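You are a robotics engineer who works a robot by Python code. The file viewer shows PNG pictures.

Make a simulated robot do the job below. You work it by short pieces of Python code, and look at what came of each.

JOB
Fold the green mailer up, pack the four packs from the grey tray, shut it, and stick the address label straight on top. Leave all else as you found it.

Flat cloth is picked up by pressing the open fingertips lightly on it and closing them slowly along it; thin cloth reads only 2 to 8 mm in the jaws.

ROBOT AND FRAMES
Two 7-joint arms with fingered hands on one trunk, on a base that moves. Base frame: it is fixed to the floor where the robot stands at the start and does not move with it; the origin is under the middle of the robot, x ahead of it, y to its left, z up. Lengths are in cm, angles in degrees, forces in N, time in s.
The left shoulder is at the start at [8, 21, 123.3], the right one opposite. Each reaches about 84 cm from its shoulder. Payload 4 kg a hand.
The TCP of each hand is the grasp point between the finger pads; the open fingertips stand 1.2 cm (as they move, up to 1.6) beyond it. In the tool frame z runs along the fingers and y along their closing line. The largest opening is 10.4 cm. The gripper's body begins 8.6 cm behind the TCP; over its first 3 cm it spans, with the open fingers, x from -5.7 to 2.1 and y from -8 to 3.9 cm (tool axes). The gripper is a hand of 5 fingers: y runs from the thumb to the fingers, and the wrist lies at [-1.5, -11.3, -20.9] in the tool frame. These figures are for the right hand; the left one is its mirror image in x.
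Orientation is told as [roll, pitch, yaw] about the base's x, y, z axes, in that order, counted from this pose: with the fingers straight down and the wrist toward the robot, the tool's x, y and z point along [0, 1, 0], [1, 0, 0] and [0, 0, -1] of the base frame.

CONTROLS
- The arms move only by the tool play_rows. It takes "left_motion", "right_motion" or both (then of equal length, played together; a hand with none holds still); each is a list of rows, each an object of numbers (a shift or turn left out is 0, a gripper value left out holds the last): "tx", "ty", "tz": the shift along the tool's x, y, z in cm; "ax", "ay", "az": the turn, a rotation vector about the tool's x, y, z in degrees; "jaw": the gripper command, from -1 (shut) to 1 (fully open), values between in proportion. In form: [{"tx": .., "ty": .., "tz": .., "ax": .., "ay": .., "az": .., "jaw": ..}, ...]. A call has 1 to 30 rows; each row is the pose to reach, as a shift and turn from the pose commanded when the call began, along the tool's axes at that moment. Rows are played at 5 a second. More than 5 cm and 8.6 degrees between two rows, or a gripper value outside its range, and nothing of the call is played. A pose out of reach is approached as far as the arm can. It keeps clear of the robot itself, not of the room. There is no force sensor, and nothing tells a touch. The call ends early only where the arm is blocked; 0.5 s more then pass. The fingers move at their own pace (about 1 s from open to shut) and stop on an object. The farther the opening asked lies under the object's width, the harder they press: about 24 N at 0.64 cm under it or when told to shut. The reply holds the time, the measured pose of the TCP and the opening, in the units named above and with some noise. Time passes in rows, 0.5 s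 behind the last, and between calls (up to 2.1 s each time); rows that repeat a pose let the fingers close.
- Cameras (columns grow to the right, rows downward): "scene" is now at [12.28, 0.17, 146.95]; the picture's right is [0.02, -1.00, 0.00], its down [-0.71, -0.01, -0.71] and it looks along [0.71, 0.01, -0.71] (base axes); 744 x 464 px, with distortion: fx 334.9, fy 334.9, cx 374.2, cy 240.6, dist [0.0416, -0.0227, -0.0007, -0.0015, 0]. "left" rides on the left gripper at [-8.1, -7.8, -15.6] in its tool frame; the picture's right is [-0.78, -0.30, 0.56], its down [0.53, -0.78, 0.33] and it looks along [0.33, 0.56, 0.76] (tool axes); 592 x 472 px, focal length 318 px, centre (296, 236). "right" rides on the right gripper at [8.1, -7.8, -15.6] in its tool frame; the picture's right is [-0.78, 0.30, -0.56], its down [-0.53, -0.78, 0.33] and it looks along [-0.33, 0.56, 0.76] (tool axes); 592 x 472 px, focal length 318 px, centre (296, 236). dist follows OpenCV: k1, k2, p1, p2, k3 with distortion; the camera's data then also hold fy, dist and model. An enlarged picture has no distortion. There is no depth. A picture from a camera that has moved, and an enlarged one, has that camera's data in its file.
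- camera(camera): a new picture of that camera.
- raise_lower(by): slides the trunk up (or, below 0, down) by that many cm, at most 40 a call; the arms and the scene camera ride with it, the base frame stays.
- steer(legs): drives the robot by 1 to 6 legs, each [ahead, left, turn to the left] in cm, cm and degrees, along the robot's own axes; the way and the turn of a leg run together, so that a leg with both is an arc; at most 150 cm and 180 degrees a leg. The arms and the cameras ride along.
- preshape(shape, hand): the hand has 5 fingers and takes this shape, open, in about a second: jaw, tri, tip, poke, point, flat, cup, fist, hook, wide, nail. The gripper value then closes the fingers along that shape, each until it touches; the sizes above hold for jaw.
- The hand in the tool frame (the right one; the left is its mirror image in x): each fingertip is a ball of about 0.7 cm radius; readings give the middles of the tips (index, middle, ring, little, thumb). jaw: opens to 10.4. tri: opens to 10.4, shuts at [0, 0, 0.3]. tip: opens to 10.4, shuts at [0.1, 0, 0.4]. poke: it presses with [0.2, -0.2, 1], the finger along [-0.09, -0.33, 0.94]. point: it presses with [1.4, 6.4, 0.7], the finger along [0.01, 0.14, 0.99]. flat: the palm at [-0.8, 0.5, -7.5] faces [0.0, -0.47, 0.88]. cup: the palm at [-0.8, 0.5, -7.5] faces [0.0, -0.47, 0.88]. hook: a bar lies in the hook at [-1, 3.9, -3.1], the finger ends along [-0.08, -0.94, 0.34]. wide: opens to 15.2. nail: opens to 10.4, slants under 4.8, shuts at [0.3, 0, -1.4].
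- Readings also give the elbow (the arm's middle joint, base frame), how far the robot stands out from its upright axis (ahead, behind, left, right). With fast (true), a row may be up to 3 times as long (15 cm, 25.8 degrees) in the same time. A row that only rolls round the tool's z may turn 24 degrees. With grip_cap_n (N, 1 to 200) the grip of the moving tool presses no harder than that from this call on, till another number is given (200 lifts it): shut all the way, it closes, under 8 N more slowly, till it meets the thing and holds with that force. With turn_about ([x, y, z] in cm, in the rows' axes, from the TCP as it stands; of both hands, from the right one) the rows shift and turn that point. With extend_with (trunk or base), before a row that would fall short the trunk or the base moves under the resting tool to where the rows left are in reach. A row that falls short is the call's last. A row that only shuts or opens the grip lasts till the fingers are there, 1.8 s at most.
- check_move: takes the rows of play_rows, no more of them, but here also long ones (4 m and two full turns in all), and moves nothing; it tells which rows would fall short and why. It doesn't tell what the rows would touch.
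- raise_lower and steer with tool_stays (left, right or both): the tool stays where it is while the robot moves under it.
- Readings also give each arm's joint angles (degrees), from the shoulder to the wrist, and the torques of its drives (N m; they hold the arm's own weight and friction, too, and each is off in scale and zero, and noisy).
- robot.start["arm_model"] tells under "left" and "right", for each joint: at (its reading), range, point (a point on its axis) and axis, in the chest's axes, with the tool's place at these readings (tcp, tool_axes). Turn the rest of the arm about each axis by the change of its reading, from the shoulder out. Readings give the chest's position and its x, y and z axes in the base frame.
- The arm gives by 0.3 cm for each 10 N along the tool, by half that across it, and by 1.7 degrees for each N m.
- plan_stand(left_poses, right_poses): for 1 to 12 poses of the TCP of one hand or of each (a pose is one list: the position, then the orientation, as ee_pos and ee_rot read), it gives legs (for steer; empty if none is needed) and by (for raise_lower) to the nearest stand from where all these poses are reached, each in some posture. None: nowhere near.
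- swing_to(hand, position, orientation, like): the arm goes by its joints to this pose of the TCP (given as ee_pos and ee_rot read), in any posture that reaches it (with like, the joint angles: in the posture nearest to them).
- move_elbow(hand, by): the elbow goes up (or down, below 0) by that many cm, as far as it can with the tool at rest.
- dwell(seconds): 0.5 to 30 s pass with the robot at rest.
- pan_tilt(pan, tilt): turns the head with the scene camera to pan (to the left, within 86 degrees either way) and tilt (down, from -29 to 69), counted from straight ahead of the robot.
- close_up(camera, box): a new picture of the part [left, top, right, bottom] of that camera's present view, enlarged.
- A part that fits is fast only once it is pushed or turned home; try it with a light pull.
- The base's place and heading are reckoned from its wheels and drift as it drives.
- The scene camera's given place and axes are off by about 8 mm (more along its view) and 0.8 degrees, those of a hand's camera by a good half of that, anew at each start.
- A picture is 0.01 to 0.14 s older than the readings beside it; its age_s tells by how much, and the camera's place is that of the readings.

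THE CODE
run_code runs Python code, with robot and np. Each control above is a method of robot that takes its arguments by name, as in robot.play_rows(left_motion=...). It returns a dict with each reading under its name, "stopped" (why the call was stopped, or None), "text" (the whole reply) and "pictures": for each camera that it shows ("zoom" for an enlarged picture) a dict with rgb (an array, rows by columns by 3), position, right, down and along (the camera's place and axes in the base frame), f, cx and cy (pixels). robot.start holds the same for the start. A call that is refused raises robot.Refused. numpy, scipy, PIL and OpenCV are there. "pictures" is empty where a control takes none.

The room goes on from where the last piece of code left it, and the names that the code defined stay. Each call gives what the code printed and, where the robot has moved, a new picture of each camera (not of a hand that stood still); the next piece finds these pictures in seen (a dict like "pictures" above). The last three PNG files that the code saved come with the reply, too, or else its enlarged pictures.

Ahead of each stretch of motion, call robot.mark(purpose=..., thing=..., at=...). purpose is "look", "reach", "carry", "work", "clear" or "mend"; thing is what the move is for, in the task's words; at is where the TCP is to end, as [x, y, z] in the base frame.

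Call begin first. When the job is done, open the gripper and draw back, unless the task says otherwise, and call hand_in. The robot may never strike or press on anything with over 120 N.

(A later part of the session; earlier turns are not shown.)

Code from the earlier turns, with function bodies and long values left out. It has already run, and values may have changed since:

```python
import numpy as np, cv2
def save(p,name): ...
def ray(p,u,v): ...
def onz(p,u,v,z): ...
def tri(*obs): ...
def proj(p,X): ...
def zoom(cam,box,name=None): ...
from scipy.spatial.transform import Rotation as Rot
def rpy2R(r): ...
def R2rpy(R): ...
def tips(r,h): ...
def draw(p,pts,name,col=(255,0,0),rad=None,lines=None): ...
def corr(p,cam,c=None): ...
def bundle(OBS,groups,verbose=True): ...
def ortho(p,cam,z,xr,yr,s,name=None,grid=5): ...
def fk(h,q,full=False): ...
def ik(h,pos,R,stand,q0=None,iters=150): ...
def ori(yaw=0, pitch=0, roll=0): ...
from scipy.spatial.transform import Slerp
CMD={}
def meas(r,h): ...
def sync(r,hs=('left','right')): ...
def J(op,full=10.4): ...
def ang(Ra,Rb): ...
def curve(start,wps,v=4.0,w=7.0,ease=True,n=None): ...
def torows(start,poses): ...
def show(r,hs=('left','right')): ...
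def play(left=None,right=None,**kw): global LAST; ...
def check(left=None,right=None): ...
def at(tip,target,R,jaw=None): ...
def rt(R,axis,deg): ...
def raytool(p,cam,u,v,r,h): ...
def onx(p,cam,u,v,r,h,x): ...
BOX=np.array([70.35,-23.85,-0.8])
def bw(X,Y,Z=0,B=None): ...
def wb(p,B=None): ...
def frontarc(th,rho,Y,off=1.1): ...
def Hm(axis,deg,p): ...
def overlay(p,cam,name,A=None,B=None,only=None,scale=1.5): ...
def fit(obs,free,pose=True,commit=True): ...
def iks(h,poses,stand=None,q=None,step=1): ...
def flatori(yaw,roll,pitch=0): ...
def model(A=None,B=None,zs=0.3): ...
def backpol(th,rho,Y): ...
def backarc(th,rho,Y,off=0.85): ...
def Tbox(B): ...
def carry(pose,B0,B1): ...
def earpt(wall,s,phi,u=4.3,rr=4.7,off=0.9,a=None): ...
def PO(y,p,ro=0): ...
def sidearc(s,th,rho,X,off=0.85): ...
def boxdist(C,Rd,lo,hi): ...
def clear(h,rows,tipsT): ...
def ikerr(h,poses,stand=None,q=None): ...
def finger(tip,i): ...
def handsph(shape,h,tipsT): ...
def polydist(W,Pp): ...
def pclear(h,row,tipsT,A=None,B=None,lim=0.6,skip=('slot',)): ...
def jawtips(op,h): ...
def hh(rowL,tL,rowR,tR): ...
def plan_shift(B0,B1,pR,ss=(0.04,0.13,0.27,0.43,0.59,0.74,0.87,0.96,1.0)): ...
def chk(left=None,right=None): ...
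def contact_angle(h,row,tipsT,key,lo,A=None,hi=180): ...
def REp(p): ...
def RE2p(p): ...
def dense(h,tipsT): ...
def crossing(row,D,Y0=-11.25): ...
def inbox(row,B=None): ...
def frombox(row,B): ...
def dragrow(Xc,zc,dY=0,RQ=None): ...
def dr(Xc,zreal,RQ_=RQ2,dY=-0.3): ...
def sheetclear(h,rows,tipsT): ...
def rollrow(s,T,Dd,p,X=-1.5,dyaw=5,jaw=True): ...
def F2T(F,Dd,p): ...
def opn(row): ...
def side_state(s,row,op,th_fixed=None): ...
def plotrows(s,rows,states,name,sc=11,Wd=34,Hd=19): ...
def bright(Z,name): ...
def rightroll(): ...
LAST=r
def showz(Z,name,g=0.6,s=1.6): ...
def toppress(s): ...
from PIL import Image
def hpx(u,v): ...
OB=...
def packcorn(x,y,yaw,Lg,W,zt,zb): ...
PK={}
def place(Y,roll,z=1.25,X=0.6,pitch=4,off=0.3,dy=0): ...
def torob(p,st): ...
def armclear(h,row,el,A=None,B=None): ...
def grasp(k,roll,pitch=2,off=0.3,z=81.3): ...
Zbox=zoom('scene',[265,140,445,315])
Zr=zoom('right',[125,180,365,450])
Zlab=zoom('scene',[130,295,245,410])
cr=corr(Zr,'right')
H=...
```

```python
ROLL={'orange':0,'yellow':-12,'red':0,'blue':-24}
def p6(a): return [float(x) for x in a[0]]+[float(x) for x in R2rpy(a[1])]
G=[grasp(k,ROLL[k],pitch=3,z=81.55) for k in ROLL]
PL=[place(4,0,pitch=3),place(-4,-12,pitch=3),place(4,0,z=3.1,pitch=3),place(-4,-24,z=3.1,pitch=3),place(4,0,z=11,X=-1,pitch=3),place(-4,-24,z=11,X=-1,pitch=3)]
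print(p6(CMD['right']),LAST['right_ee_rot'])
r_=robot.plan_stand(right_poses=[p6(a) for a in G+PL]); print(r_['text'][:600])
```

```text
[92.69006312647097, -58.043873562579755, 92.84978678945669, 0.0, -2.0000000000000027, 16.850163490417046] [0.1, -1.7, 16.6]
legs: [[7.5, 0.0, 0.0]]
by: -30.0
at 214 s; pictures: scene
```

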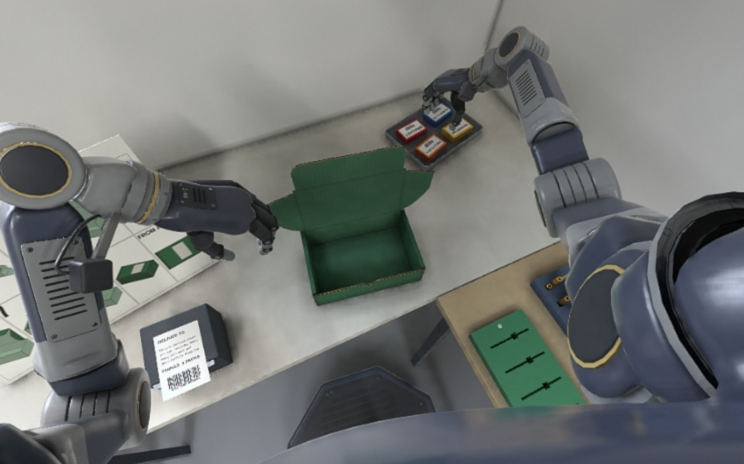

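```python
def asfrom(row,Snew,Scur=None):
    Scur=Scur or (LAST['robot x, y, heading'][0],LAST['robot x, y, heading'][1],LAST['robot x, y, heading'][2],LAST['chest position'][2])
    Rz=Rot.from_euler('z',Scur[2]-Snew[2],degrees=True).as_matrix()
    p=Rz@(np.array(row[0])-[Snew[0],Snew[1],Snew[3]])+[Scur[0],Scur[1],Scur[3]]
    return (p,Rz@row[1],None)
def up(a,dz,dx=0): return (a[0]+np.array([dx,0,dz]),a[1],None)
def via(a): return (np.array([72,-48,96.]),ori(0,3,a),None)
for S in [(42,-10,8,130.3),(42,-10,3,130.3),(42,-10,3,125),(41.5,-9.5,0,123)]:
    print(S)
    for k,Y,z in (('orange',4,1.25),('yellow',-4,1.25),('red',4,3.1),('blue',-4,3.1)):
        g=grasp(k,ROLL[k],pitch=3,z=81.55); p=place(Y,ROLL[k],z=z,pitch=3)
        seq=[up(g,8),g,up(g,8),via(ROLL[k]),up(p,11-z,-1),p]
        print('  ',k,chk(right=[asfrom(a,S) for a in seq]))
```

```text
(42, -10, 8, 130.3)
   orange every row is in reach
   yellow every row is in reach
   red every row is in reach
   blue every row is in reach
(42, -10, 3, 130.3)
   orange every row is in reach
   yellow every row is in reach
   red every row is in reach
   blue every row is in reach
(42, -10, 3, 125)
   orange every row is in reach
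   yellow right hand would fall short: row 5, 6 (row 5: the arm would meet the robot's body; short by 10.8 cm and 6.0 degrees; another posture of the arm reaches the last pose; with extend_with the robot looks for a place from which the row
   red every row is in reach
   blue every row is in reach
(41.5, -9.5, 0, 123)
   orange right hand would fall short: row 5, 6 (row 5: the arm would meet the robot's body; short by 14.3 cm and 5.0 degrees; another posture of the arm reaches the last pose; with extend_with the robot looks for a place from which the row
   yellow right hand would fall short: row 5, 6 (row 5: the arm would meet the robot's body; short by 12.0 cm and 6.0 degrees; another posture of the arm reaches the last pose; with extend_with the robot looks for a place from which the row
   red right hand would fall short: row 5, 6 (row 5: the arm would meet the robot's body; short by 14.2 cm and 5.0 degrees; another posture of the arm reaches the last pose; with extend_with the robot looks for a place from which the row
   blue right hand would fall short: row 5, 6 (row 5: the arm would meet the robot's body; short by 16.0 cm and 9.0 degrees; another posture of the arm reaches the last pose; with extend_with the robot looks for a place from which the row
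at 214 s; pictures: scene
```

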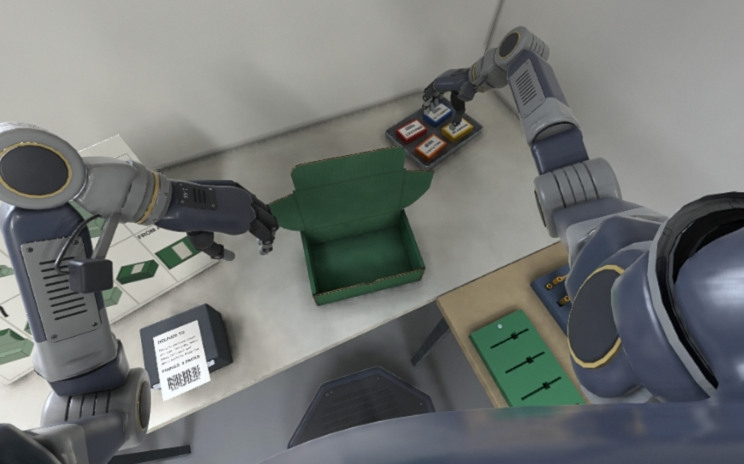

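```python
def carrypath(g,p,zc=10.2):
    # from grasp g up, round the right wing, over the wall, down to p
    roll=np.degrees(np.arcsin(np.clip((g[1][2,0]),-1,1)))
    def Rm(u): return Slerp([0,1],Rot.from_matrix([g[1],p[1]]))(u).as_matrix()
    pb=wb(p[0])
    wps=[(g[0]+[0,0,3.0],g[1]),(np.array([g[0][0]-5,g[0][1]*0.75-0.25*55,89.5]),Rm(0.15)),(bw(4,-26.5,zc+0.3),Rm(0.5)),(bw(-1.3,-17,zc+0.3),Rm(0.85)),(bw(-0.6,pb[1]-2.5,zc),p[1]),(bw(pb[0]-0.2,pb[1],zc-3),p[1]),(p[0],p[1])]
    return curve(g,wps,v=4.2,w=7.5)
for S in [(42,-10,8,130.3),(42,-10,3,130.3),(42,-10,-3,130.3),(41,-9.5,5,130.3),(41,-9.5,5,127.5),(40,-9.5,8,130.3),(42,-10,3,133)]:
    print(S)
    for k,Y,z in (('orange',4,1.25),('yellow',-4,1.25),('red',4,3.1),('blue',-4,3.1)):
        g=grasp(k,ROLL[k],pitch=3,z=81.55); p=place(Y,ROLL[k],z=z,pitch=3)
        seq=[up(g,8),g]+carrypath(g,p)
        print('  ',k,len(seq),chk(right=[asfrom(a,S) for a in seq])[:150])
```

```text
(42, -10, 8, 130.3)
   orange 21 right hand would fall short: row 17, 18, 19, 20 (row 17: the arm would meet the robot's body; short by 1.1 cm and 0.0 degrees; another posture of the 
   yellow 21 every row is in reach
   red 23 right hand would fall short: row 20, 21, 22, 23 (row 20: the arm would meet the robot's body; short by 3.1 cm and 1.0 degrees; another posture of the 
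   blue 22 right hand would fall short: row 19, 20 (row 19: the arm would meet the robot's body; short by 3.2 cm and 1.0 degrees; another posture of the arm reac
(42, -10, 3, 130.3)
   orange 21 every row is in reach
   yellow 21 every row is in reach
   red 23 every row is in reach
   blue 22 right hand would fall short: row 18, 19, 20, 21 (row 18: the arm would meet the robot's body; short by 0.4 cm and 0.0 degrees; another posture of the 
(42, -10, -3, 130.3)
   orange 21 every row is in reach
   yellow 21 every row is in reach
   red 23 every row is in reach
   blue 22 every row is in reach
(41, -9.5, 5, 130.3)
   orange 21 right hand would fall short: row 18 (row 18: the arm would meet the robot's body; short by 2.7 cm and 0.0 degrees; another posture of the arm reaches 
   yellow 21 every row is in reach
   red 23 right hand would fall short: row 20, 21 (row 20: the arm would meet the robot's body; short by 1.4 cm and 0.0 degrees; another posture of the arm reac
   blue 22 right hand would fall short: row 21 (row 21: the arm would meet the robot's body; short by 2.2 cm and 0.0 degrees; another posture of the arm reaches 
(41, -9.5, 5, 127.5)
   orange 21 every row is in reach
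   yellow 21 every row is in reach
   red 23 every row is in reach
   blue 22 every row is in reach
(40, -9.5, 8, 130.3)
   orange 21 every row is in reach
   yellow 21 every row is in reach
   red 23 every row is in reach
   blue 22 every row is in reach
(42, -10, 3, 133)
   orange 21 right hand would fall short: row 18 (row 18: the arm would meet the robot's body; short by 2.9 cm and 0.0 degrees; another posture of the arm reaches 
   yellow 21 every row is in reach
   red 23 right hand would fall short: row 20, 21 (row 20: the arm would meet the robot's body; short by 1.7 cm and 0.0 degrees; another posture of the arm reac
   blue 22 right hand would fall short: row 19, 20 (row 19: the arm would meet the robot's body; short by 1.4 cm and 1.0 degrees; another posture of the arm reac
at 214 s; pictures: scene
```

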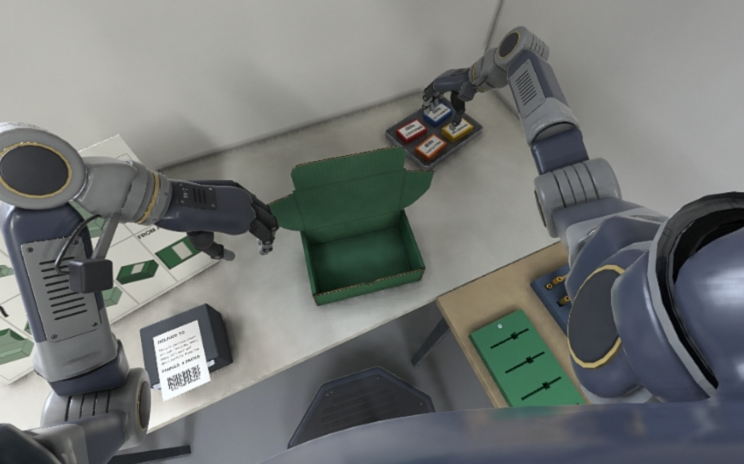

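```python
for S in [(42,-10,-6,130.3),(42,-10,-11.8,130.3),(41,-10,-3,130.3),(40,-10,-3,130.3),(39,-10,0,130.3),(39,-10,-3,130.3),(38,-10,0,130.3)]:
    o=[]
    for k,Y,z in (('orange',4,1.25),('yellow',-4,1.25),('red',4,3.1),('blue',-4,3.1)):
        g=grasp(k,ROLL[k],pitch=3,z=81.55); p=place(Y,ROLL[k],z=z,pitch=3)
        seq=[up(g,8),g]+carrypath(g,p)
        t=chk(right=[asfrom(a,S) for a in seq]); o.append('ok' if 'every' in t else t[29:120])
    g=grasp('blue',-24,pitch=3,z=81.55); q,e,el=ik('right',g[0],g[1],S,[50,55,-25,40,50,-55,-55])
    print(S,o,round(e,1),int(q[3]))
```

```text
(42, -10, -6, 130.3) ['ok', 'ok', 'ok', 'ok'] 0.0 3
(42, -10, -11.8, 130.3) ['ok', 'ok', 'ok', 'row 2 (row 2: joint 4 at its end (1 is at the shoulder); short by 1.5 cm and 0.0 degrees; a'] 12.6 3
(41, -10, -3, 130.3) ['ok', 'ok', 'ok', 'ok'] 1.1 3
(40, -10, -3, 130.3) ['ok', 'ok', 'ok', 'ok'] 8.3 3
(39, -10, 0, 130.3) ['ok', 'ok', 'ok', 'row 2 (row 2: joint 4 at its end (1 is at the shoulder); short by 0.4 cm and 0.0 degrees; a'] 9.2 3
(39, -10, -3, 130.3) ['ok', 'ok', 'ok', 'row 2 (row 2: joint 4 at its end (1 is at the shoulder); short by 1.7 cm and 0.0 degrees; a'] 13.4 3
(38, -10, 0, 130.3) ['ok', 'ok', 'ok', 'row 2 (row 2: joint 4 at its end (1 is at the shoulder); short by 1.9 cm and 0.0 degrees; a'] 14.1 3
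at 214 s; pictures: scene
```

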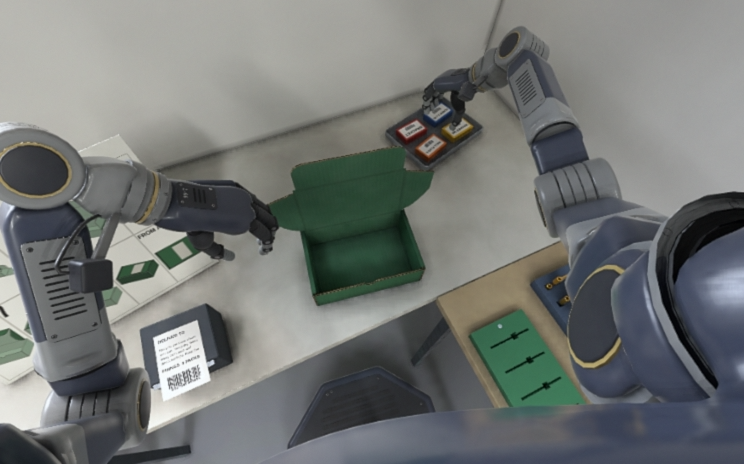

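```python
S=(42,-9.2,-1,130.3); o=[]
for k,Y,z in (('orange',4,1.25),('yellow',-4,1.25),('red',4,3.1),('blue',-4,3.1)):
    g=grasp(k,ROLL[k],pitch=3,z=81.55); p=place(Y,ROLL[k],z=z,pitch=3)
    t=chk(right=[asfrom(a,S) for a in [up(g,8),g]+carrypath(g,p)]); o.append('ok' if 'every' in t else t[29:120])
print(o)
d=torob((42,-9.2),np.array([35.04,-8.6,-11.8])); a=np.radians(-5.4); leg=[d[0]*np.cos(a)-d[1]*np.sin(a),d[0]*np.sin(a)+d[1]*np.cos(a),10.8]; print(d,leg)
if all(x=='ok' for x in o):
    robot.mark(purpose='reach',thing='packs in the grey tray',at=[float(x) for x in CMD['right'][0]])
    r=robot.steer(legs=[[round(float(x),2) for x in leg]],tool_stays='right'); LAST=r; print(r['text'])
```

```text
['ok', 'ok', 'ok', 'ok']
[6.94 0.84] [np.float64(6.9835060766815475), np.float64(0.17956301665966778), 10.8]
clock: 215.8
left_ee_pos: [77.52, -0.91, 106.12]
left_ee_rot: [0.0, 0.0, -89.2]
left_gripper_width: 3.32
left_shape: jaw
left_fingertips: [[-0.61, 2.25, 0.31], [1.18, 2.27, 0.37], [2.69, 2.32, 0.03], [4.19, 2.49, -1.18], [-0.02, -2.35, 0.26]]
left_joint angles: [28.9, 30.6, -35.4, 115.4, 63.4, -115.2, -42.5]
left_joint torques: [0.05, 6.98, 1.91, 2.59, 0.5, 0.74, -0.09]
left_elbow: [61.89, 19.06, 103.64]
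right_ee_pos: [92.42, -58.07, 92.87]
right_ee_rot: [-0.2, -1.9, 16.6]
right_gripper_width: 5.82
right_shape: jaw
right_fingertips: [[0.62, 3.79, 0.42], [-1.05, 3.65, 0.37], [-2.64, 3.81, 0.03], [-4.13, 3.92, -1.21], [0.04, -3.79, 0.29]]
right_joint angles: [65.3, 41.0, -37.6, 66.3, 53.2, -73.7, -50.1]
right_joint torques: [-1.21, 12.94, 2.95, 4.66, 0.55, 0.87, 0.02]
right_elbow: [55.79, -48.19, 106.34]
trunk travel left (down, up): [-67.8, 16.2]
robot x, y, heading: [41.77, -9.5, -1.0]
stands out: [58.5, 27.0, 34.6, 58.1]
chest position: [41.87, -9.68, 130.2]
chest axes: [[0.9998, -0.0175, -0.0016], [0.0175, 0.9998, 0.0008], [0.0016, -0.0008, 1.0]]
head pan, tilt: [-17.1, 62.0]
at 216 s; pictures: scene, left
```

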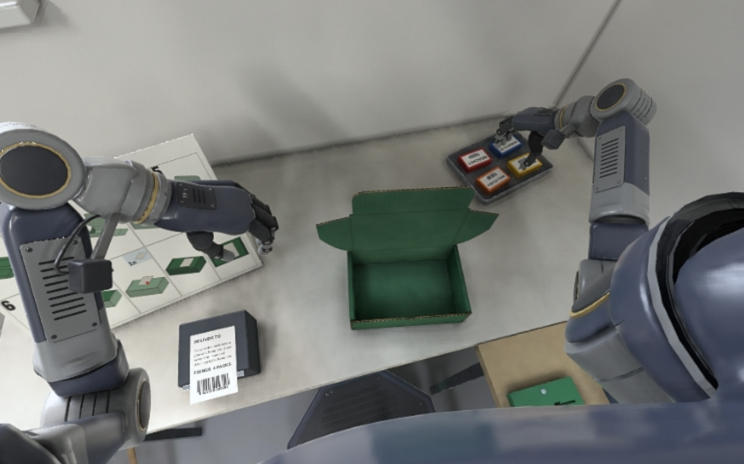

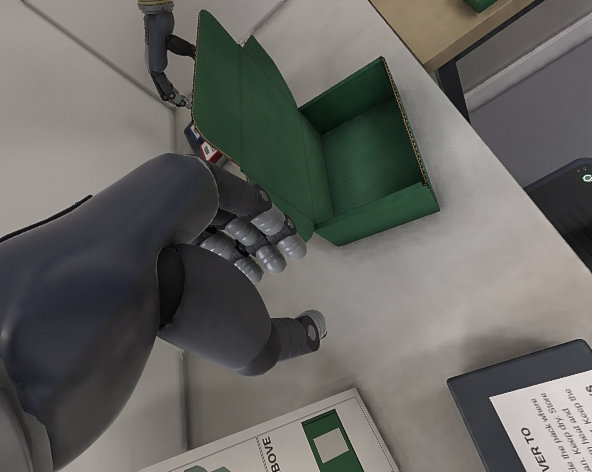

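```python
sync(LAST); ST=(41.77-0.19,-9.6,-1.0,130.2)
Zr=zoom('right',[125,180,365,450]); cr=corr(Zr,'right')
from PIL import ImageDraw
def drawpacks(Z,cam,name,keys=None,s=2):
    c=corr(Z,cam); im=Image.fromarray(Z['rgb']).resize((Z['rgb'].shape[1]*s,Z['rgb'].shape[0]*s),Image.LANCZOS); d=ImageDraw.Draw(im)
    for k in keys or PK:
        T,_=packcorn(*PK[k],80.4); q=[tuple((np.array(proj(c,X)).ravel()[:2]+0.25)*s) for X in T]; d.line(q+[q[0]],fill=(0,255,255),width=1)
    im.save(name)
drawpacks(Zr,'right','packs.png')
Zbox=zoom('scene',[305,175,510,340]); overlay(Zbox,'scene','box.png',only=['f','b','lid','tuck','wL','wR','oL','oR'],scale=2)
```

```text
at 216 s; pictures: packs.png, box.png
```

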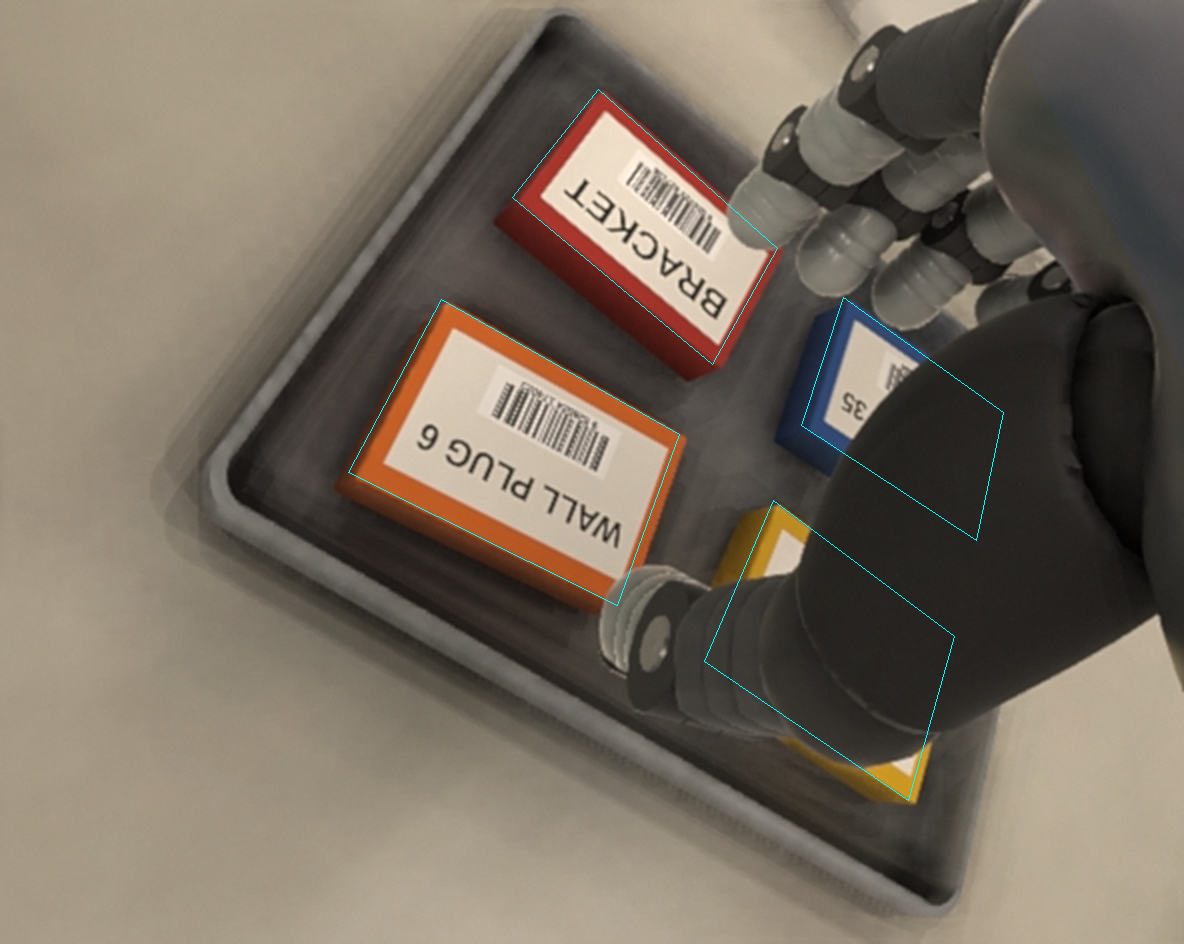

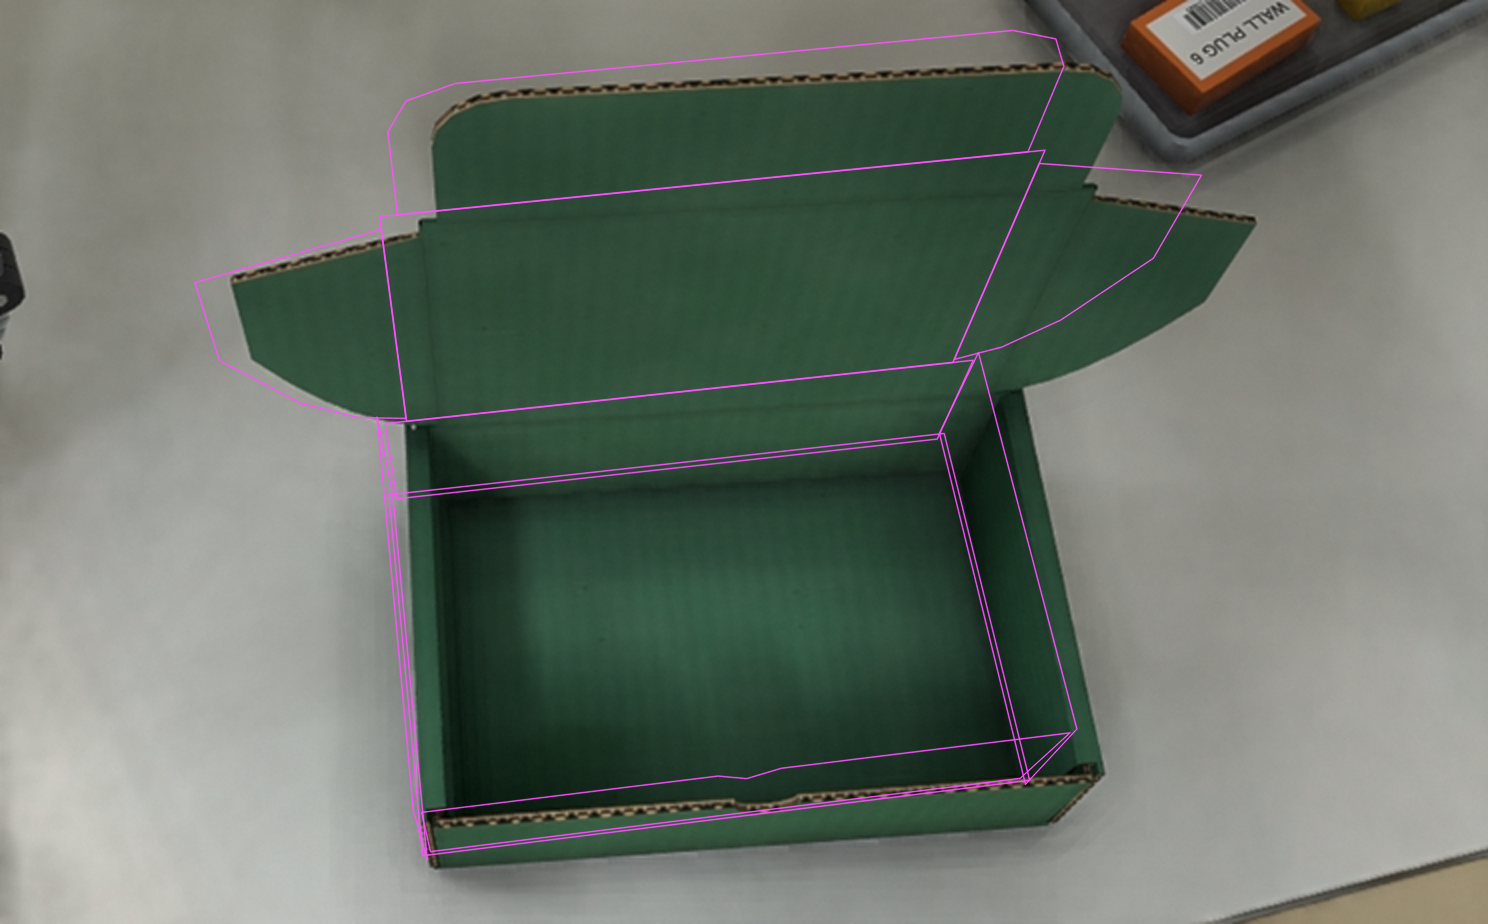

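```python
M=model(); print({k:len(v) for k,v in M.items()})
def o2(Z,cam,u,v,pn,i): return (Z,cam,*hpx(u,v),pn,i)
for pn in ('lid','wL','wR','f'): print(pn,[np.round((proj(corr(Zbox,'scene'),X)[0]+0.25)*2).astype(int).tolist() for X in M[pn]])
for k in PK: PK[k][0]-=0.05; PK[k][1]-=0.15
```

```text
{'base': 4, 'f': 7, 'b': 4, 'lid': 4, 'tuck': 8, 'efL': 5, 'ebL': 5, 'wL': 6, 'oL': 4, 'iL': 12, 'slotL0': 4, 'slotL1': 4, 'efR': 5, 'ebR': 5, 'wR': 6, 'oR': 4, 'iR': 12, 'slotR0': 4, 'slotR1': 4}
lid [[406, 421], [379, 216], [1044, 150], [952, 362]]
wL [[406, 418], [358, 417], [302, 403], [219, 360], [194, 282], [381, 229]]
wR [[954, 359], [1001, 347], [1060, 320], [1153, 258], [1201, 175], [1039, 163]]
f [[430, 851], [421, 812], [718, 776], [746, 778], [781, 768], [1069, 732], [1020, 778]]
at 216 s; pictures: none, as the robot has not moved
```

```python
fit([o2(Zbox,'scene',436,824,'f',1),o2(Zbox,'scene',1094,773,'f',5),o2(Zbox,'scene',419,222,'lid',1),o2(Zbox,'scene',1096,186,'lid',2),o2(Zbox,'scene',232,280,'wL',4),o2(Zbox,'scene',1255,220,'wR',4),o2(Zbox,'scene',1205,301,'wR',3),o2(Zbox,'scene',252,358,'wL',3),o2(Zbox,'scene',441,866,'f',0),o2(Zbox,'scene',1048,823,'f',6)],['f','lid','wL','wR'])
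g=grasp('orange',0,pitch=1,z=81.42,off=0.1); g=(g[0]+g[1][:,1]*0.1,g[1],J(5.35))
Rr=curve(CMD['right'],[(g[0]+[0,0,4.5],g[1],J(5.35)),g],v=2.6)
print(len(Rr),chk(right=Rr),g[0])
robot.mark(purpose='reach',thing='orange pack',at=[float(x) for x in g[0]])
r=play(right=Rr); print(tips(r,'right'))
Zr=zoom('right',[170,130,420,420]); drawpacks(Zr,'right','packs.png')
```

```text
BOX [ 72.44 -26.35 -13.08] {'f': np.float64(88.9), 'lid': np.float64(-1.2), 'wL': np.float64(-1.5), 'wR': np.float64(-1.4)} res cm [0.07 0.06 0.08 0.06 0.08 0.06 0.13 0.14 0.16 0.2 ]
6 every row is in reach [ 93.9  -58.21  81.77]
t 217.5 stopped None chest z 130.2
  right [ 94.06 -58.26  82.15] [-0.1, -1.3, 16.6] err [ 0.16 -0.05  0.38] 0.4deg w 5.32 elbow [58.15, -46.8, 106.58] q [57.6, 40.2, -35.3, 44.2, 56.8, -58.2, -64.1]
[[ 97.22 -56.72  81.84]
 [ 97.69 -58.32  81.84]
 [ 98.23 -59.87  82.23]
 [ 98.61 -61.3   83.4 ]
 [ 90.82 -59.23  81.76]]
at 217 s; pictures: scene, right, packs.png
```

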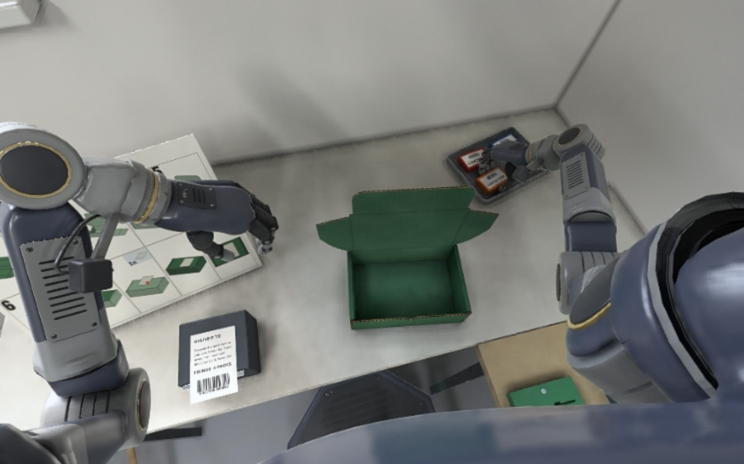

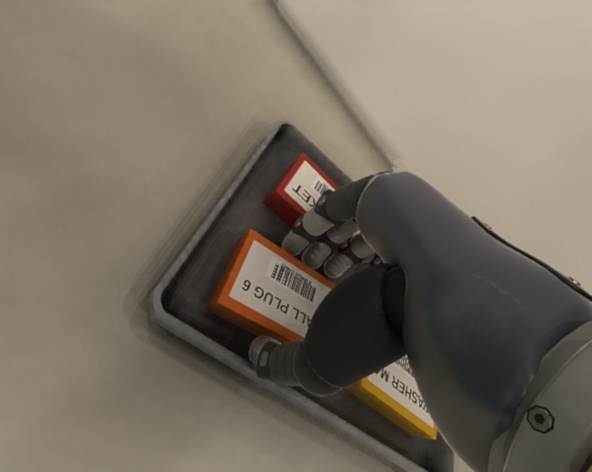

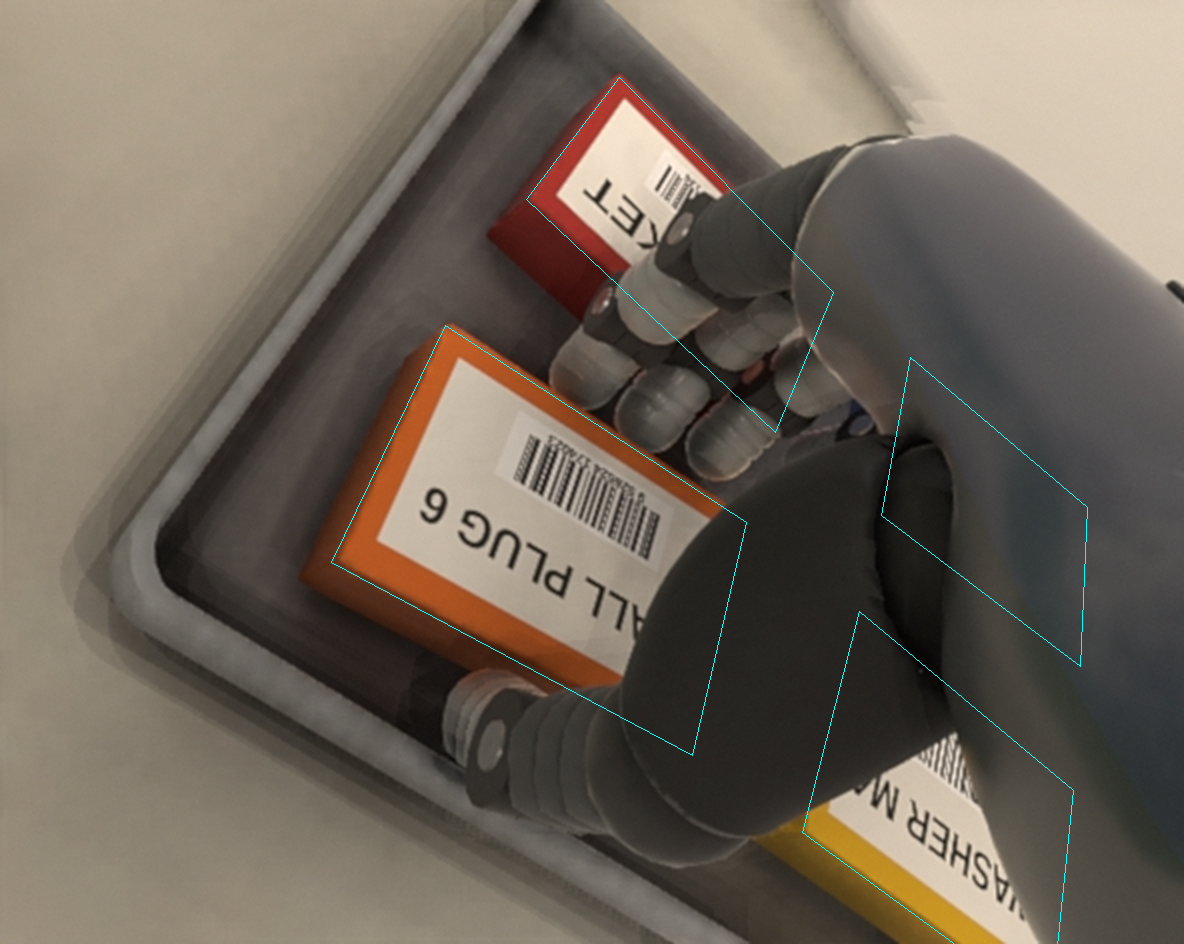

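```python
g=(CMD['right'][0]+[-0.1,0,-0.35],CMD['right'][1],None)
robot.mark(purpose='reach',thing='orange pack',at=[float(x) for x in g[0]])
r=play(right=[(g[0],g[1],None),(g[0],g[1],J(3.6))],grip_cap_n=12); print(tips(r,'right'),r['right_fingertips'])
def placefor(k,X,Y,layer,r):
    # pack pose in the tool frame as gripped; keep it level and turn it to the box
    p,R=meas(r,'right'); x,y,yaw=PK[k][:3]; c=np.array([x,y,80.4]); 
    c=c-R[:,1]*((c-p)@R[:,1])*np.array([1,1,0])   # centred by the jaws
    Rz=Rot.from_euler('z',BOX[2]-yaw,degrees=True).as_matrix()
    t=bw(X,Y,0.3+1.8*layer+0.1)
    return (t+Rz@(p-c),Rz@CMD['right'][1],None)
p=placefor('orange',0.6,4.0,0,r); print(wb(p[0]))
Rr=carrypath(CMD['right'],p)
print(len(Rr),chk(right=Rr))
def report(Rr,op=4.8,lim=1.2):
    q=LAST['right_joint angles']
    for i,a in enumerate(Rr):
        q,e,el=ik('right',a[0],a[1],ST,q,60); ac=armclear('right',a,el); pc=pclear('right',a,jawtips(op,'right'),lim=lim,skip=('slot','base','e'))
        print(i,wb(a[0]).round(1),'e',round(e,1),ac if ac[1]<4 else '',pc)
report(Rr)
```

```text
t 218.8 stopped None chest z 130.2
  right [ 93.96 -58.22  81.48] [0.0, -0.7, 16.7] err [ 0.16 -0.01  0.06] 0.3deg w 4.26 elbow [58.11, -46.97, 106.29] q [57.3, 40.4, -35.3, 43.4, 56.5, -58.1, -64.1]
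[[ 96.35 -56.9   81.21]
 [ 96.9  -58.51  81.06]
 [ 97.39 -60.02  81.47]
 [ 97.61 -61.59  82.71]
 [ 91.12 -59.03  81.16]] [[0.58, 2.67, 0.3], [-1.12, 2.73, 0.45], [-2.71, 2.77, 0.04], [-4.28, 2.54, -1.2], [0.04, -2.96, 0.28]]
[0.59 4.08 1.48]
20 every row is in reach
0 [ 28.  -26.2   3. ] e 0.0  []
1 [ 27.7 -26.2   5.7] e 0.0  []
2 [ 24.8 -26.4   8.8] e 0.0  []
3 [ 21.5 -26.7   9.7] e 0.0  []
4 [ 17.5 -27.   10. ] e 0.0  []
5 [ 13.1 -27.3  10.2] e 0.0  []
6 [  8.9 -27.4  10.4] e 0.0  []
7 [  5.5 -27.   10.5] e 0.0  []
8 [  3.3 -26.   10.5] e 0.0  []
9 [  1.2 -23.   10.5] e 0.0  []
10 [ -0.6 -19.1  10.5] e 0.0  []
11 [ -1.6 -15.5  10.5] e 0.0  []
12 [ -1.9 -11.6  10.5] e 0.0  []
13 [-1.9 -7.5 10.4] e 0.0  []
14 [-1.5 -3.6 10.4] e 0.0  []
15 [-1.  -0.1 10.3] e 0.0  []
16 [-0.2  2.8  9.5] e 0.0  []
17 [0.5 4.1 6.1] e 0.0  ['b:f1.2 1.1', 'lid:f1.1 0.5']
18 [0.6 4.1 3.1] e 0.0  ['b:f1.1 0.4', 'lid:f1.1 0.4']
19 [0.6 4.1 1.5] e 0.0  ['b:f1.1 0.4', 'lid:f2.1 0.9']
at 219 s; pictures: scene, right
```

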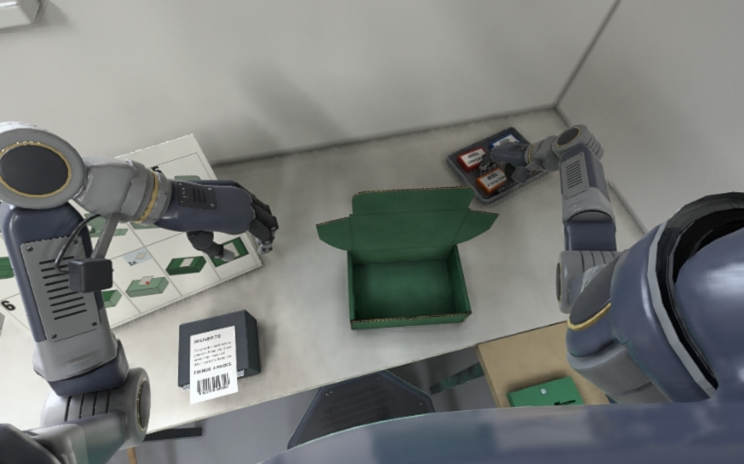

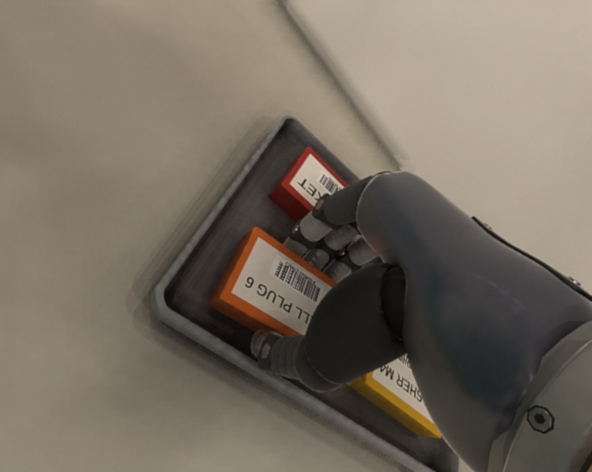

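```python
def carrypath(g,p,zc=10.0):
    def Rm(u): return Slerp([0,1],Rot.from_matrix([g[1],p[1]]))(u).as_matrix()
    pb=wb(p[0]); gb=wb(g[0])
    wps=[(g[0]+[0,0,2.6],g[1]),(bw(gb[0]-6,gb[1]*0.8-0.2*27,8.0),Rm(0.15)),(bw(7,-27,zc),Rm(0.5)),(bw(-1.0,-18.5,zc+0.3),Rm(0.85)),(bw(-1.5,pb[1]-2.5,zc),p[1]),(bw(pb[0]-0.2,pb[1],max(zc-3.2,pb[2]+2.5)),p[1]),(p[0]+[0,0,0.7],p[1])]
    return curve(g,wps,v=4.4,w=7.5)+[(p[0],p[1],None)]
p=placefor('orange',-0.5,4.0,0,r)
Rr=carrypath(CMD['right'],p); c=chk(right=Rr); print(len(Rr),c); report(Rr,5.2)
if 'every' in c:
    robot.mark(purpose='carry',thing='orange pack',at=[float(x) for x in p[0]])
    r=play(right=Rr); print(wb(tips(r,'right')[0]),wb(tips(r,'right')[4]))
```

```text
20 every row is in reach
0 [ 28.  -26.2   3.1] e 0.0  []
1 [ 27.3 -26.2   5.4] e 0.0  []
2 [ 23.6 -26.3   7.5] e 0.0  []
3 [ 19.9 -26.5   8.5] e 0.0  []
4 [ 15.9 -26.9   9.1] e 0.0  []
5 [ 11.8 -27.2   9.6] e 0.0  []
6 [  8.3 -27.2   9.9] e 0.0  []
7 [  5.4 -26.3  10.1] e 0.0  []
8 [  2.2 -23.8  10.2] e 0.0  []
9 [ -0.3 -20.4  10.3] e 0.0  []
10 [ -1.3 -16.9  10.3] e 0.0  []
11 [ -1.8 -13.   10.3] e 0.0  []
12 [-2.  -8.8 10.3] e 0.0  []
13 [-2.  -4.8 10.2] e 0.0  []
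14 [-1.8 -1.1 10.1] e 0.0  []
15 [-1.4  1.9  9.9] e 0.0  []
16 [-0.7  4.1  6.7] e 0.0  []
17 [-0.5  4.1  3.8] e 0.0  ['f:th0.5 1.0']
18 [-0.5  4.1  2.2] e 0.0  ['f:th0.5 0.9']
19 [-0.5  4.1  1.5] e 0.0  ['f:th0.5 0.9']
t 225.1 stopped None chest z 130.34
  right [ 72.98 -22.06  81.57] [0.2, -1.1, -12.8] err [0.12 0.2  0.09] 0.4deg w 4.01 elbow [31.43, -22.53, 107.72] q [26.6, -37.7, -32.6, 108.5, -35.6, -40.3, 25.8]
[2.42 4.94 1.24] [-3.47  4.19  1.2 ]
at 225 s; pictures: scene, right
```

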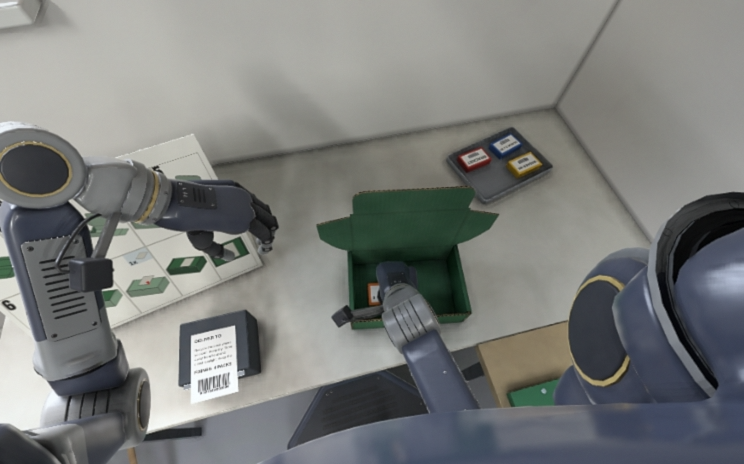

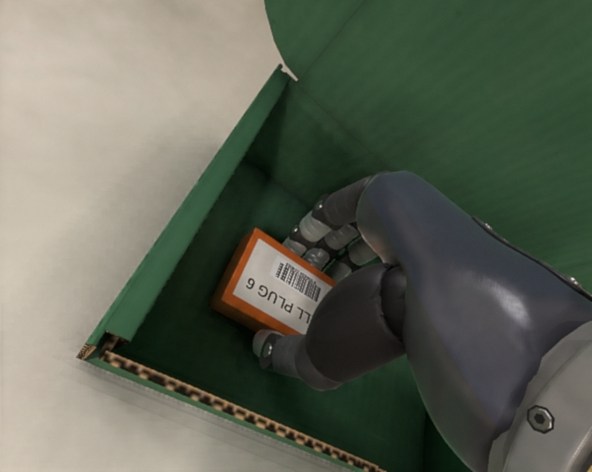

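```python
Zt=zoom('scene',[440,120,560,210]); drawpacks(Zt,'scene','tray.png',['red','yellow','blue'])
def backpath(p,g,op=5.35,zc=10.0,stop=0):
    def Rm(u): return Slerp([0,1],Rot.from_matrix([p[1],g[1]]))(u).as_matrix()
    pb=wb(p[0]); gb=wb(g[0]); j=J(op)
    wps=[(bw(pb[0]-0.2,pb[1],max(zc-3.2,pb[2]+2.5)),p[1],j),(bw(-1.5,pb[1]-2.5,zc),p[1],j),(bw(-1.0,-18.5,zc+0.3),Rm(0.15),j),(bw(7,-27,zc),Rm(0.5),j),(bw(gb[0]-5,gb[1]*0.8-0.2*27,8.5),Rm(0.88),j),(g[0]+[0,0,3.6],g[1],j)]
    if not stop: wps+=[(g[0],g[1],j)]
    return [(p[0],p[1],j)]+curve(p,wps,v=4.4,w=7.5)
g=grasp('yellow',-12,pitch=1,z=81.35,off=0.1); g=(g[0]+g[1][:,1]*0.05,g[1],J(5.35))
Rr=backpath(CMD['right'],g); c=chk(right=Rr); print(len(Rr),c); report(Rr,5.35)
print(jawtips(5.35,'right')@g[1].T+g[0])
```

```text
22 right hand would fall short: row 20, 21, 22 (row 20: joint 1 at its end (1 is at the shoulder); short by 2.6 cm and 1.0 degrees; another posture of the arm reaches the last pose; with extend_with the robot looks for a place from w
0 [-0.5  4.1  1.5] e 0.0  ['f:th0.5 0.8']
1 [-0.5  4.1  3.1] e 0.0  ['f:th0.5 0.9']
2 [-0.7  4.1  6.1] e 0.0  []
3 [-1.3  2.5  9.5] e 0.0  []
4 [-1.7 -0.4 10.1] e 0.0  []
5 [-2.  -4.  10.2] e 0.0  []
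6 [-2.  -8.  10.2] e 0.0  []
7 [ -1.9 -12.2  10.3] e 0.0  []
8 [ -1.4 -16.1  10.3] e 0.0  []
9 [ -0.6 -19.6  10.3] e 0.0  []
10 [  1.6 -22.7  10.2] e 0.0  []
11 [  4.6 -25.3  10.1] e 0.0  []
12 [  7.6 -27.4  10. ] e 0.0  []
13 [ 10.8 -29.    9.8] e 0.0  []
14 [ 14.4 -30.3   9.7] e 0.0  []
15 [ 18.2 -31.4   9.5] e 0.0  []
16 [ 22.  -32.3   9.2] e 0.0  []
17 [ 25.7 -33.3   8.8] e 0.0  []
18 [ 29.1 -34.4   8.1] e 0.0  []
19 [ 32.4 -35.6   5.9] e 0.0  []
20 [ 32.6 -35.6   3.4] e 0.0  []
21 [ 32.6 -35.6   1.7] e 0.0  []
[[ 99.43 -67.36  81.22]
 [ 99.7  -68.98  81.56]
 [100.03 -70.55  82.32]
 [100.2  -71.71  83.79]
 [ 92.75 -69.08  81.32]]
at 225 s; pictures: scene, tray.png
```

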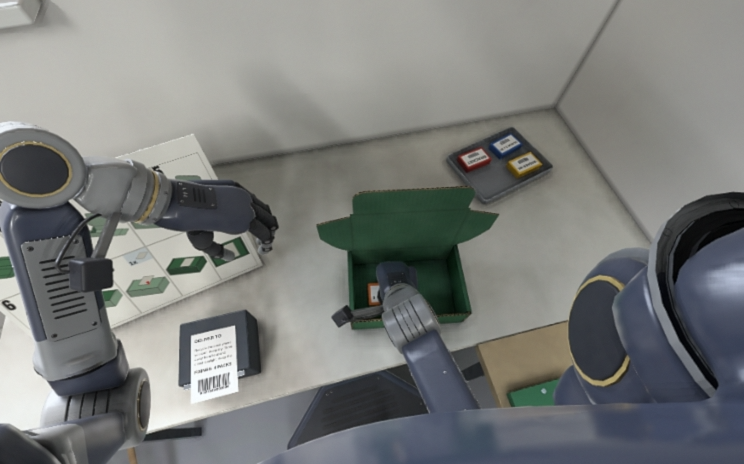

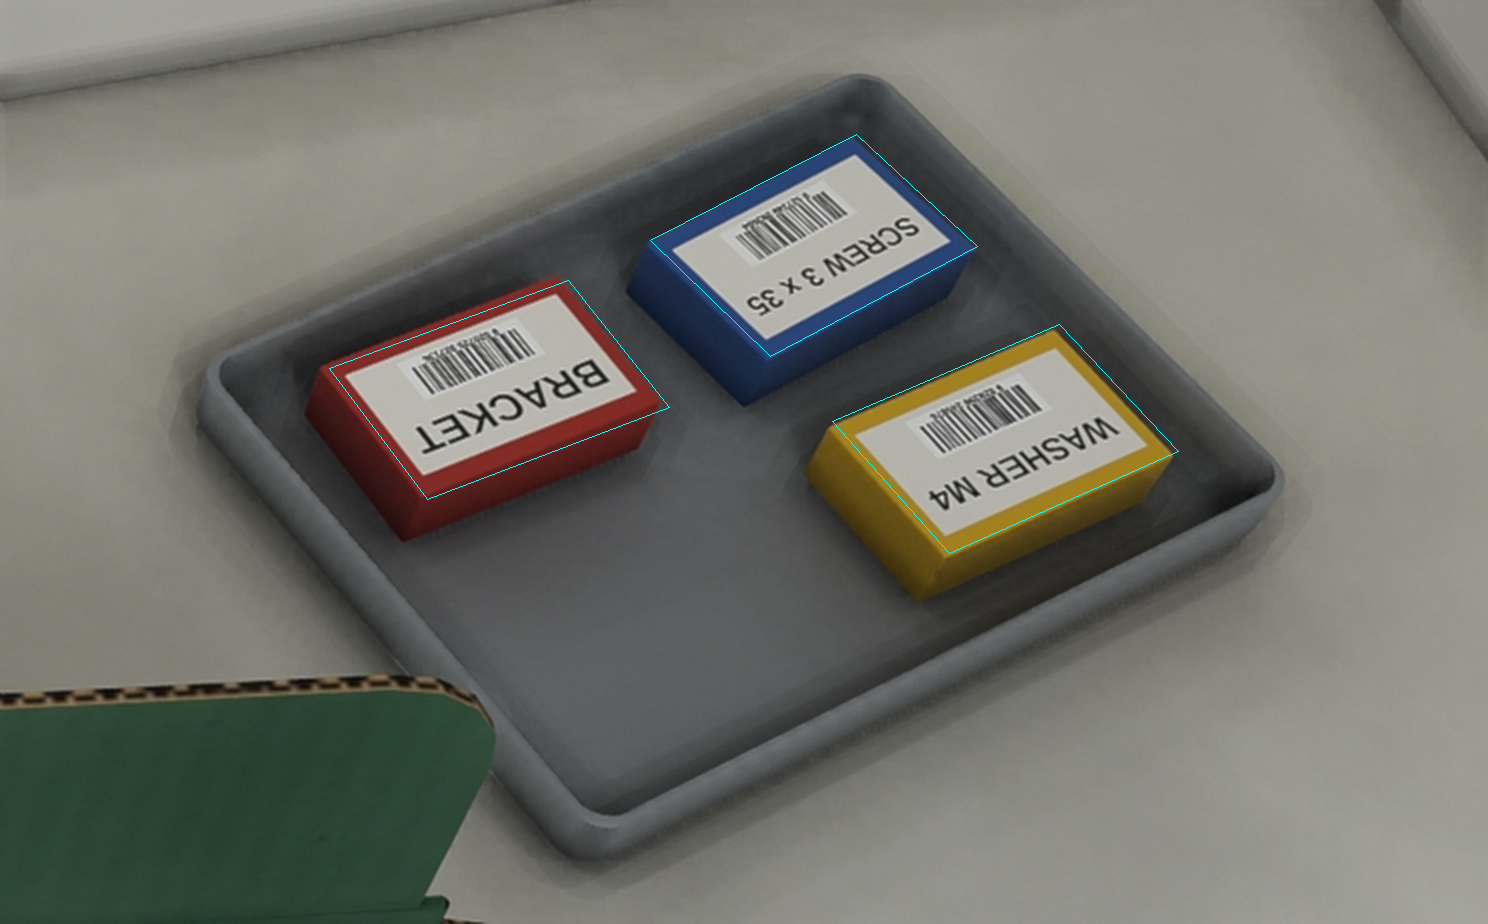

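```python
print(robot.check_move(right_motion=torows(CMD['right'],Rr))['text'][:900])
def backpath2(p,g,mid,op=5.35,zc=10.0,v=4.4,us=(0.15,0.5,0.88)):
    def Rm(u): return Slerp([0,1],Rot.from_matrix([p[1],g[1]]))(u).as_matrix()
    pb=wb(p[0]); gb=wb(g[0]); j=J(op)
    wps=[(bw(pb[0]-0.2,pb[1],max(zc-3.2,pb[2]+2.5)),p[1],j),(bw(-1.3,pb[1]-2.5,zc),p[1],j)]+[(bw(*m),Rm(u),j) for m,u in zip(mid,us)]+[(g[0]+[0,0,3.6],g[1],j),(g[0],g[1],j)]
    return [(p[0],p[1],j)]+curve(p,wps,v=v,w=7.5)
gb=wb(g[0])
for name,mid,us in [('tight',[(-0.3,-17.5,10.3),(7,-24.5,10),(26,-29,8)],(0.15,0.5,0.88)),
                 ('tight early',[(-0.3,-17.5,10.3),(7,-24.5,10),(26,-29,8)],(0.6,1,1)),
                 ('tight late',[(-0.3,-17.5,10.3),(7,-24.5,10),(26,-29,8)],(0,0.05,0.6)),
                 ('low',[(-0.3,-17.5,9.5),(7,-24.5,6),(26,-29,5.5)],(0.15,0.5,0.88)),
                 ('high',[(-0.3,-17.5,12),(7,-25,16),(26,-29,12)],(0.15,0.5,0.88))]:
    R2=backpath2(CMD['right'],g,mid,us=us); print(name,len(R2),chk(right=R2)[:140])
```

```text
right hand would fall short: row 20, 21, 22 (row 20: joint 1 at its end (1 is at the shoulder); short by 2.6 cm and 1.0 degrees; another posture of the arm reaches the last pose; with extend_with the robot looks for a place from which the rows are in reach)
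right fingertips at the last pose, as now bent (base frame): [[98.9, -67.4, 81.3], [99.1, -69.1, 81.7], [99.4, -70.6, 82.4], [99.2, -71.9, 83.9], [93.3, -69.1, 81.5]]
tight 21 every row is in reach
tight early 21 right hand would fall short: row 19, 20, 21 (row 19: joint 1 at its end (1 is at the shoulder); short by 3.4 cm and 0.0 degrees; another pos
tight late 21 every row is in reach
low 21 every row is in reach
high 22 every row is in reach
at 225 s; pictures: scene
```

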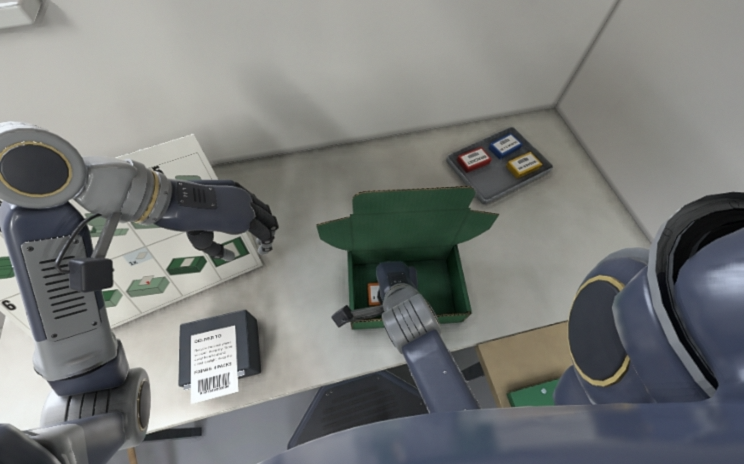

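```python
PK['red'][0]+=0.3; PK['red'][1]+=0.08
g=grasp('yellow',-10,pitch=1,z=81.25,off=0.1); g=(g[0]+g[1][:,1]*(-0.1),g[1],J(5.35))
Rr=backpath2(CMD['right'],g,[(-0.8,-17.5,10.3),(7,-26,10),(26,-30,8)],us=(0.05,0.25,0.75)); c=chk(right=Rr); print(len(Rr),c); 
def report(Rr,op=4.8,lim=1.5):
    q=LAST['right_joint angles']; n=0
    for i,a in enumerate(Rr):
        q,e,el=ik('right',a[0],a[1],ST,q,60); ac=armclear('right',a,el); pc=pclear('right',a,jawtips(op,'right'),lim=lim,skip=('slot','base','e'))
        if pc or ac[1]<3: print(i,wb(a[0]).round(1),'e',round(e,1),ac if ac[1]<3 else '',pc)
report(Rr,5.35)
```

```text
21 right hand would fall short: row 19, 20, 21 (row 19: joint 1 at its end (1 is at the shoulder); short by 3.3 cm and 2.0 degrees; another posture of the arm reaches the last pose; with extend_with the robot looks for a place from w
0 [-0.5  4.1  1.5] e 0.0  ['f:th0.5 0.8', 'b:f1.1 1.4']
1 [-0.5  4.1  3.2] e 0.0  ['f:th0.5 0.9', 'b:f1.1 1.4', 'lid:f1.1 1.4']
at 225 s; pictures: scene
```

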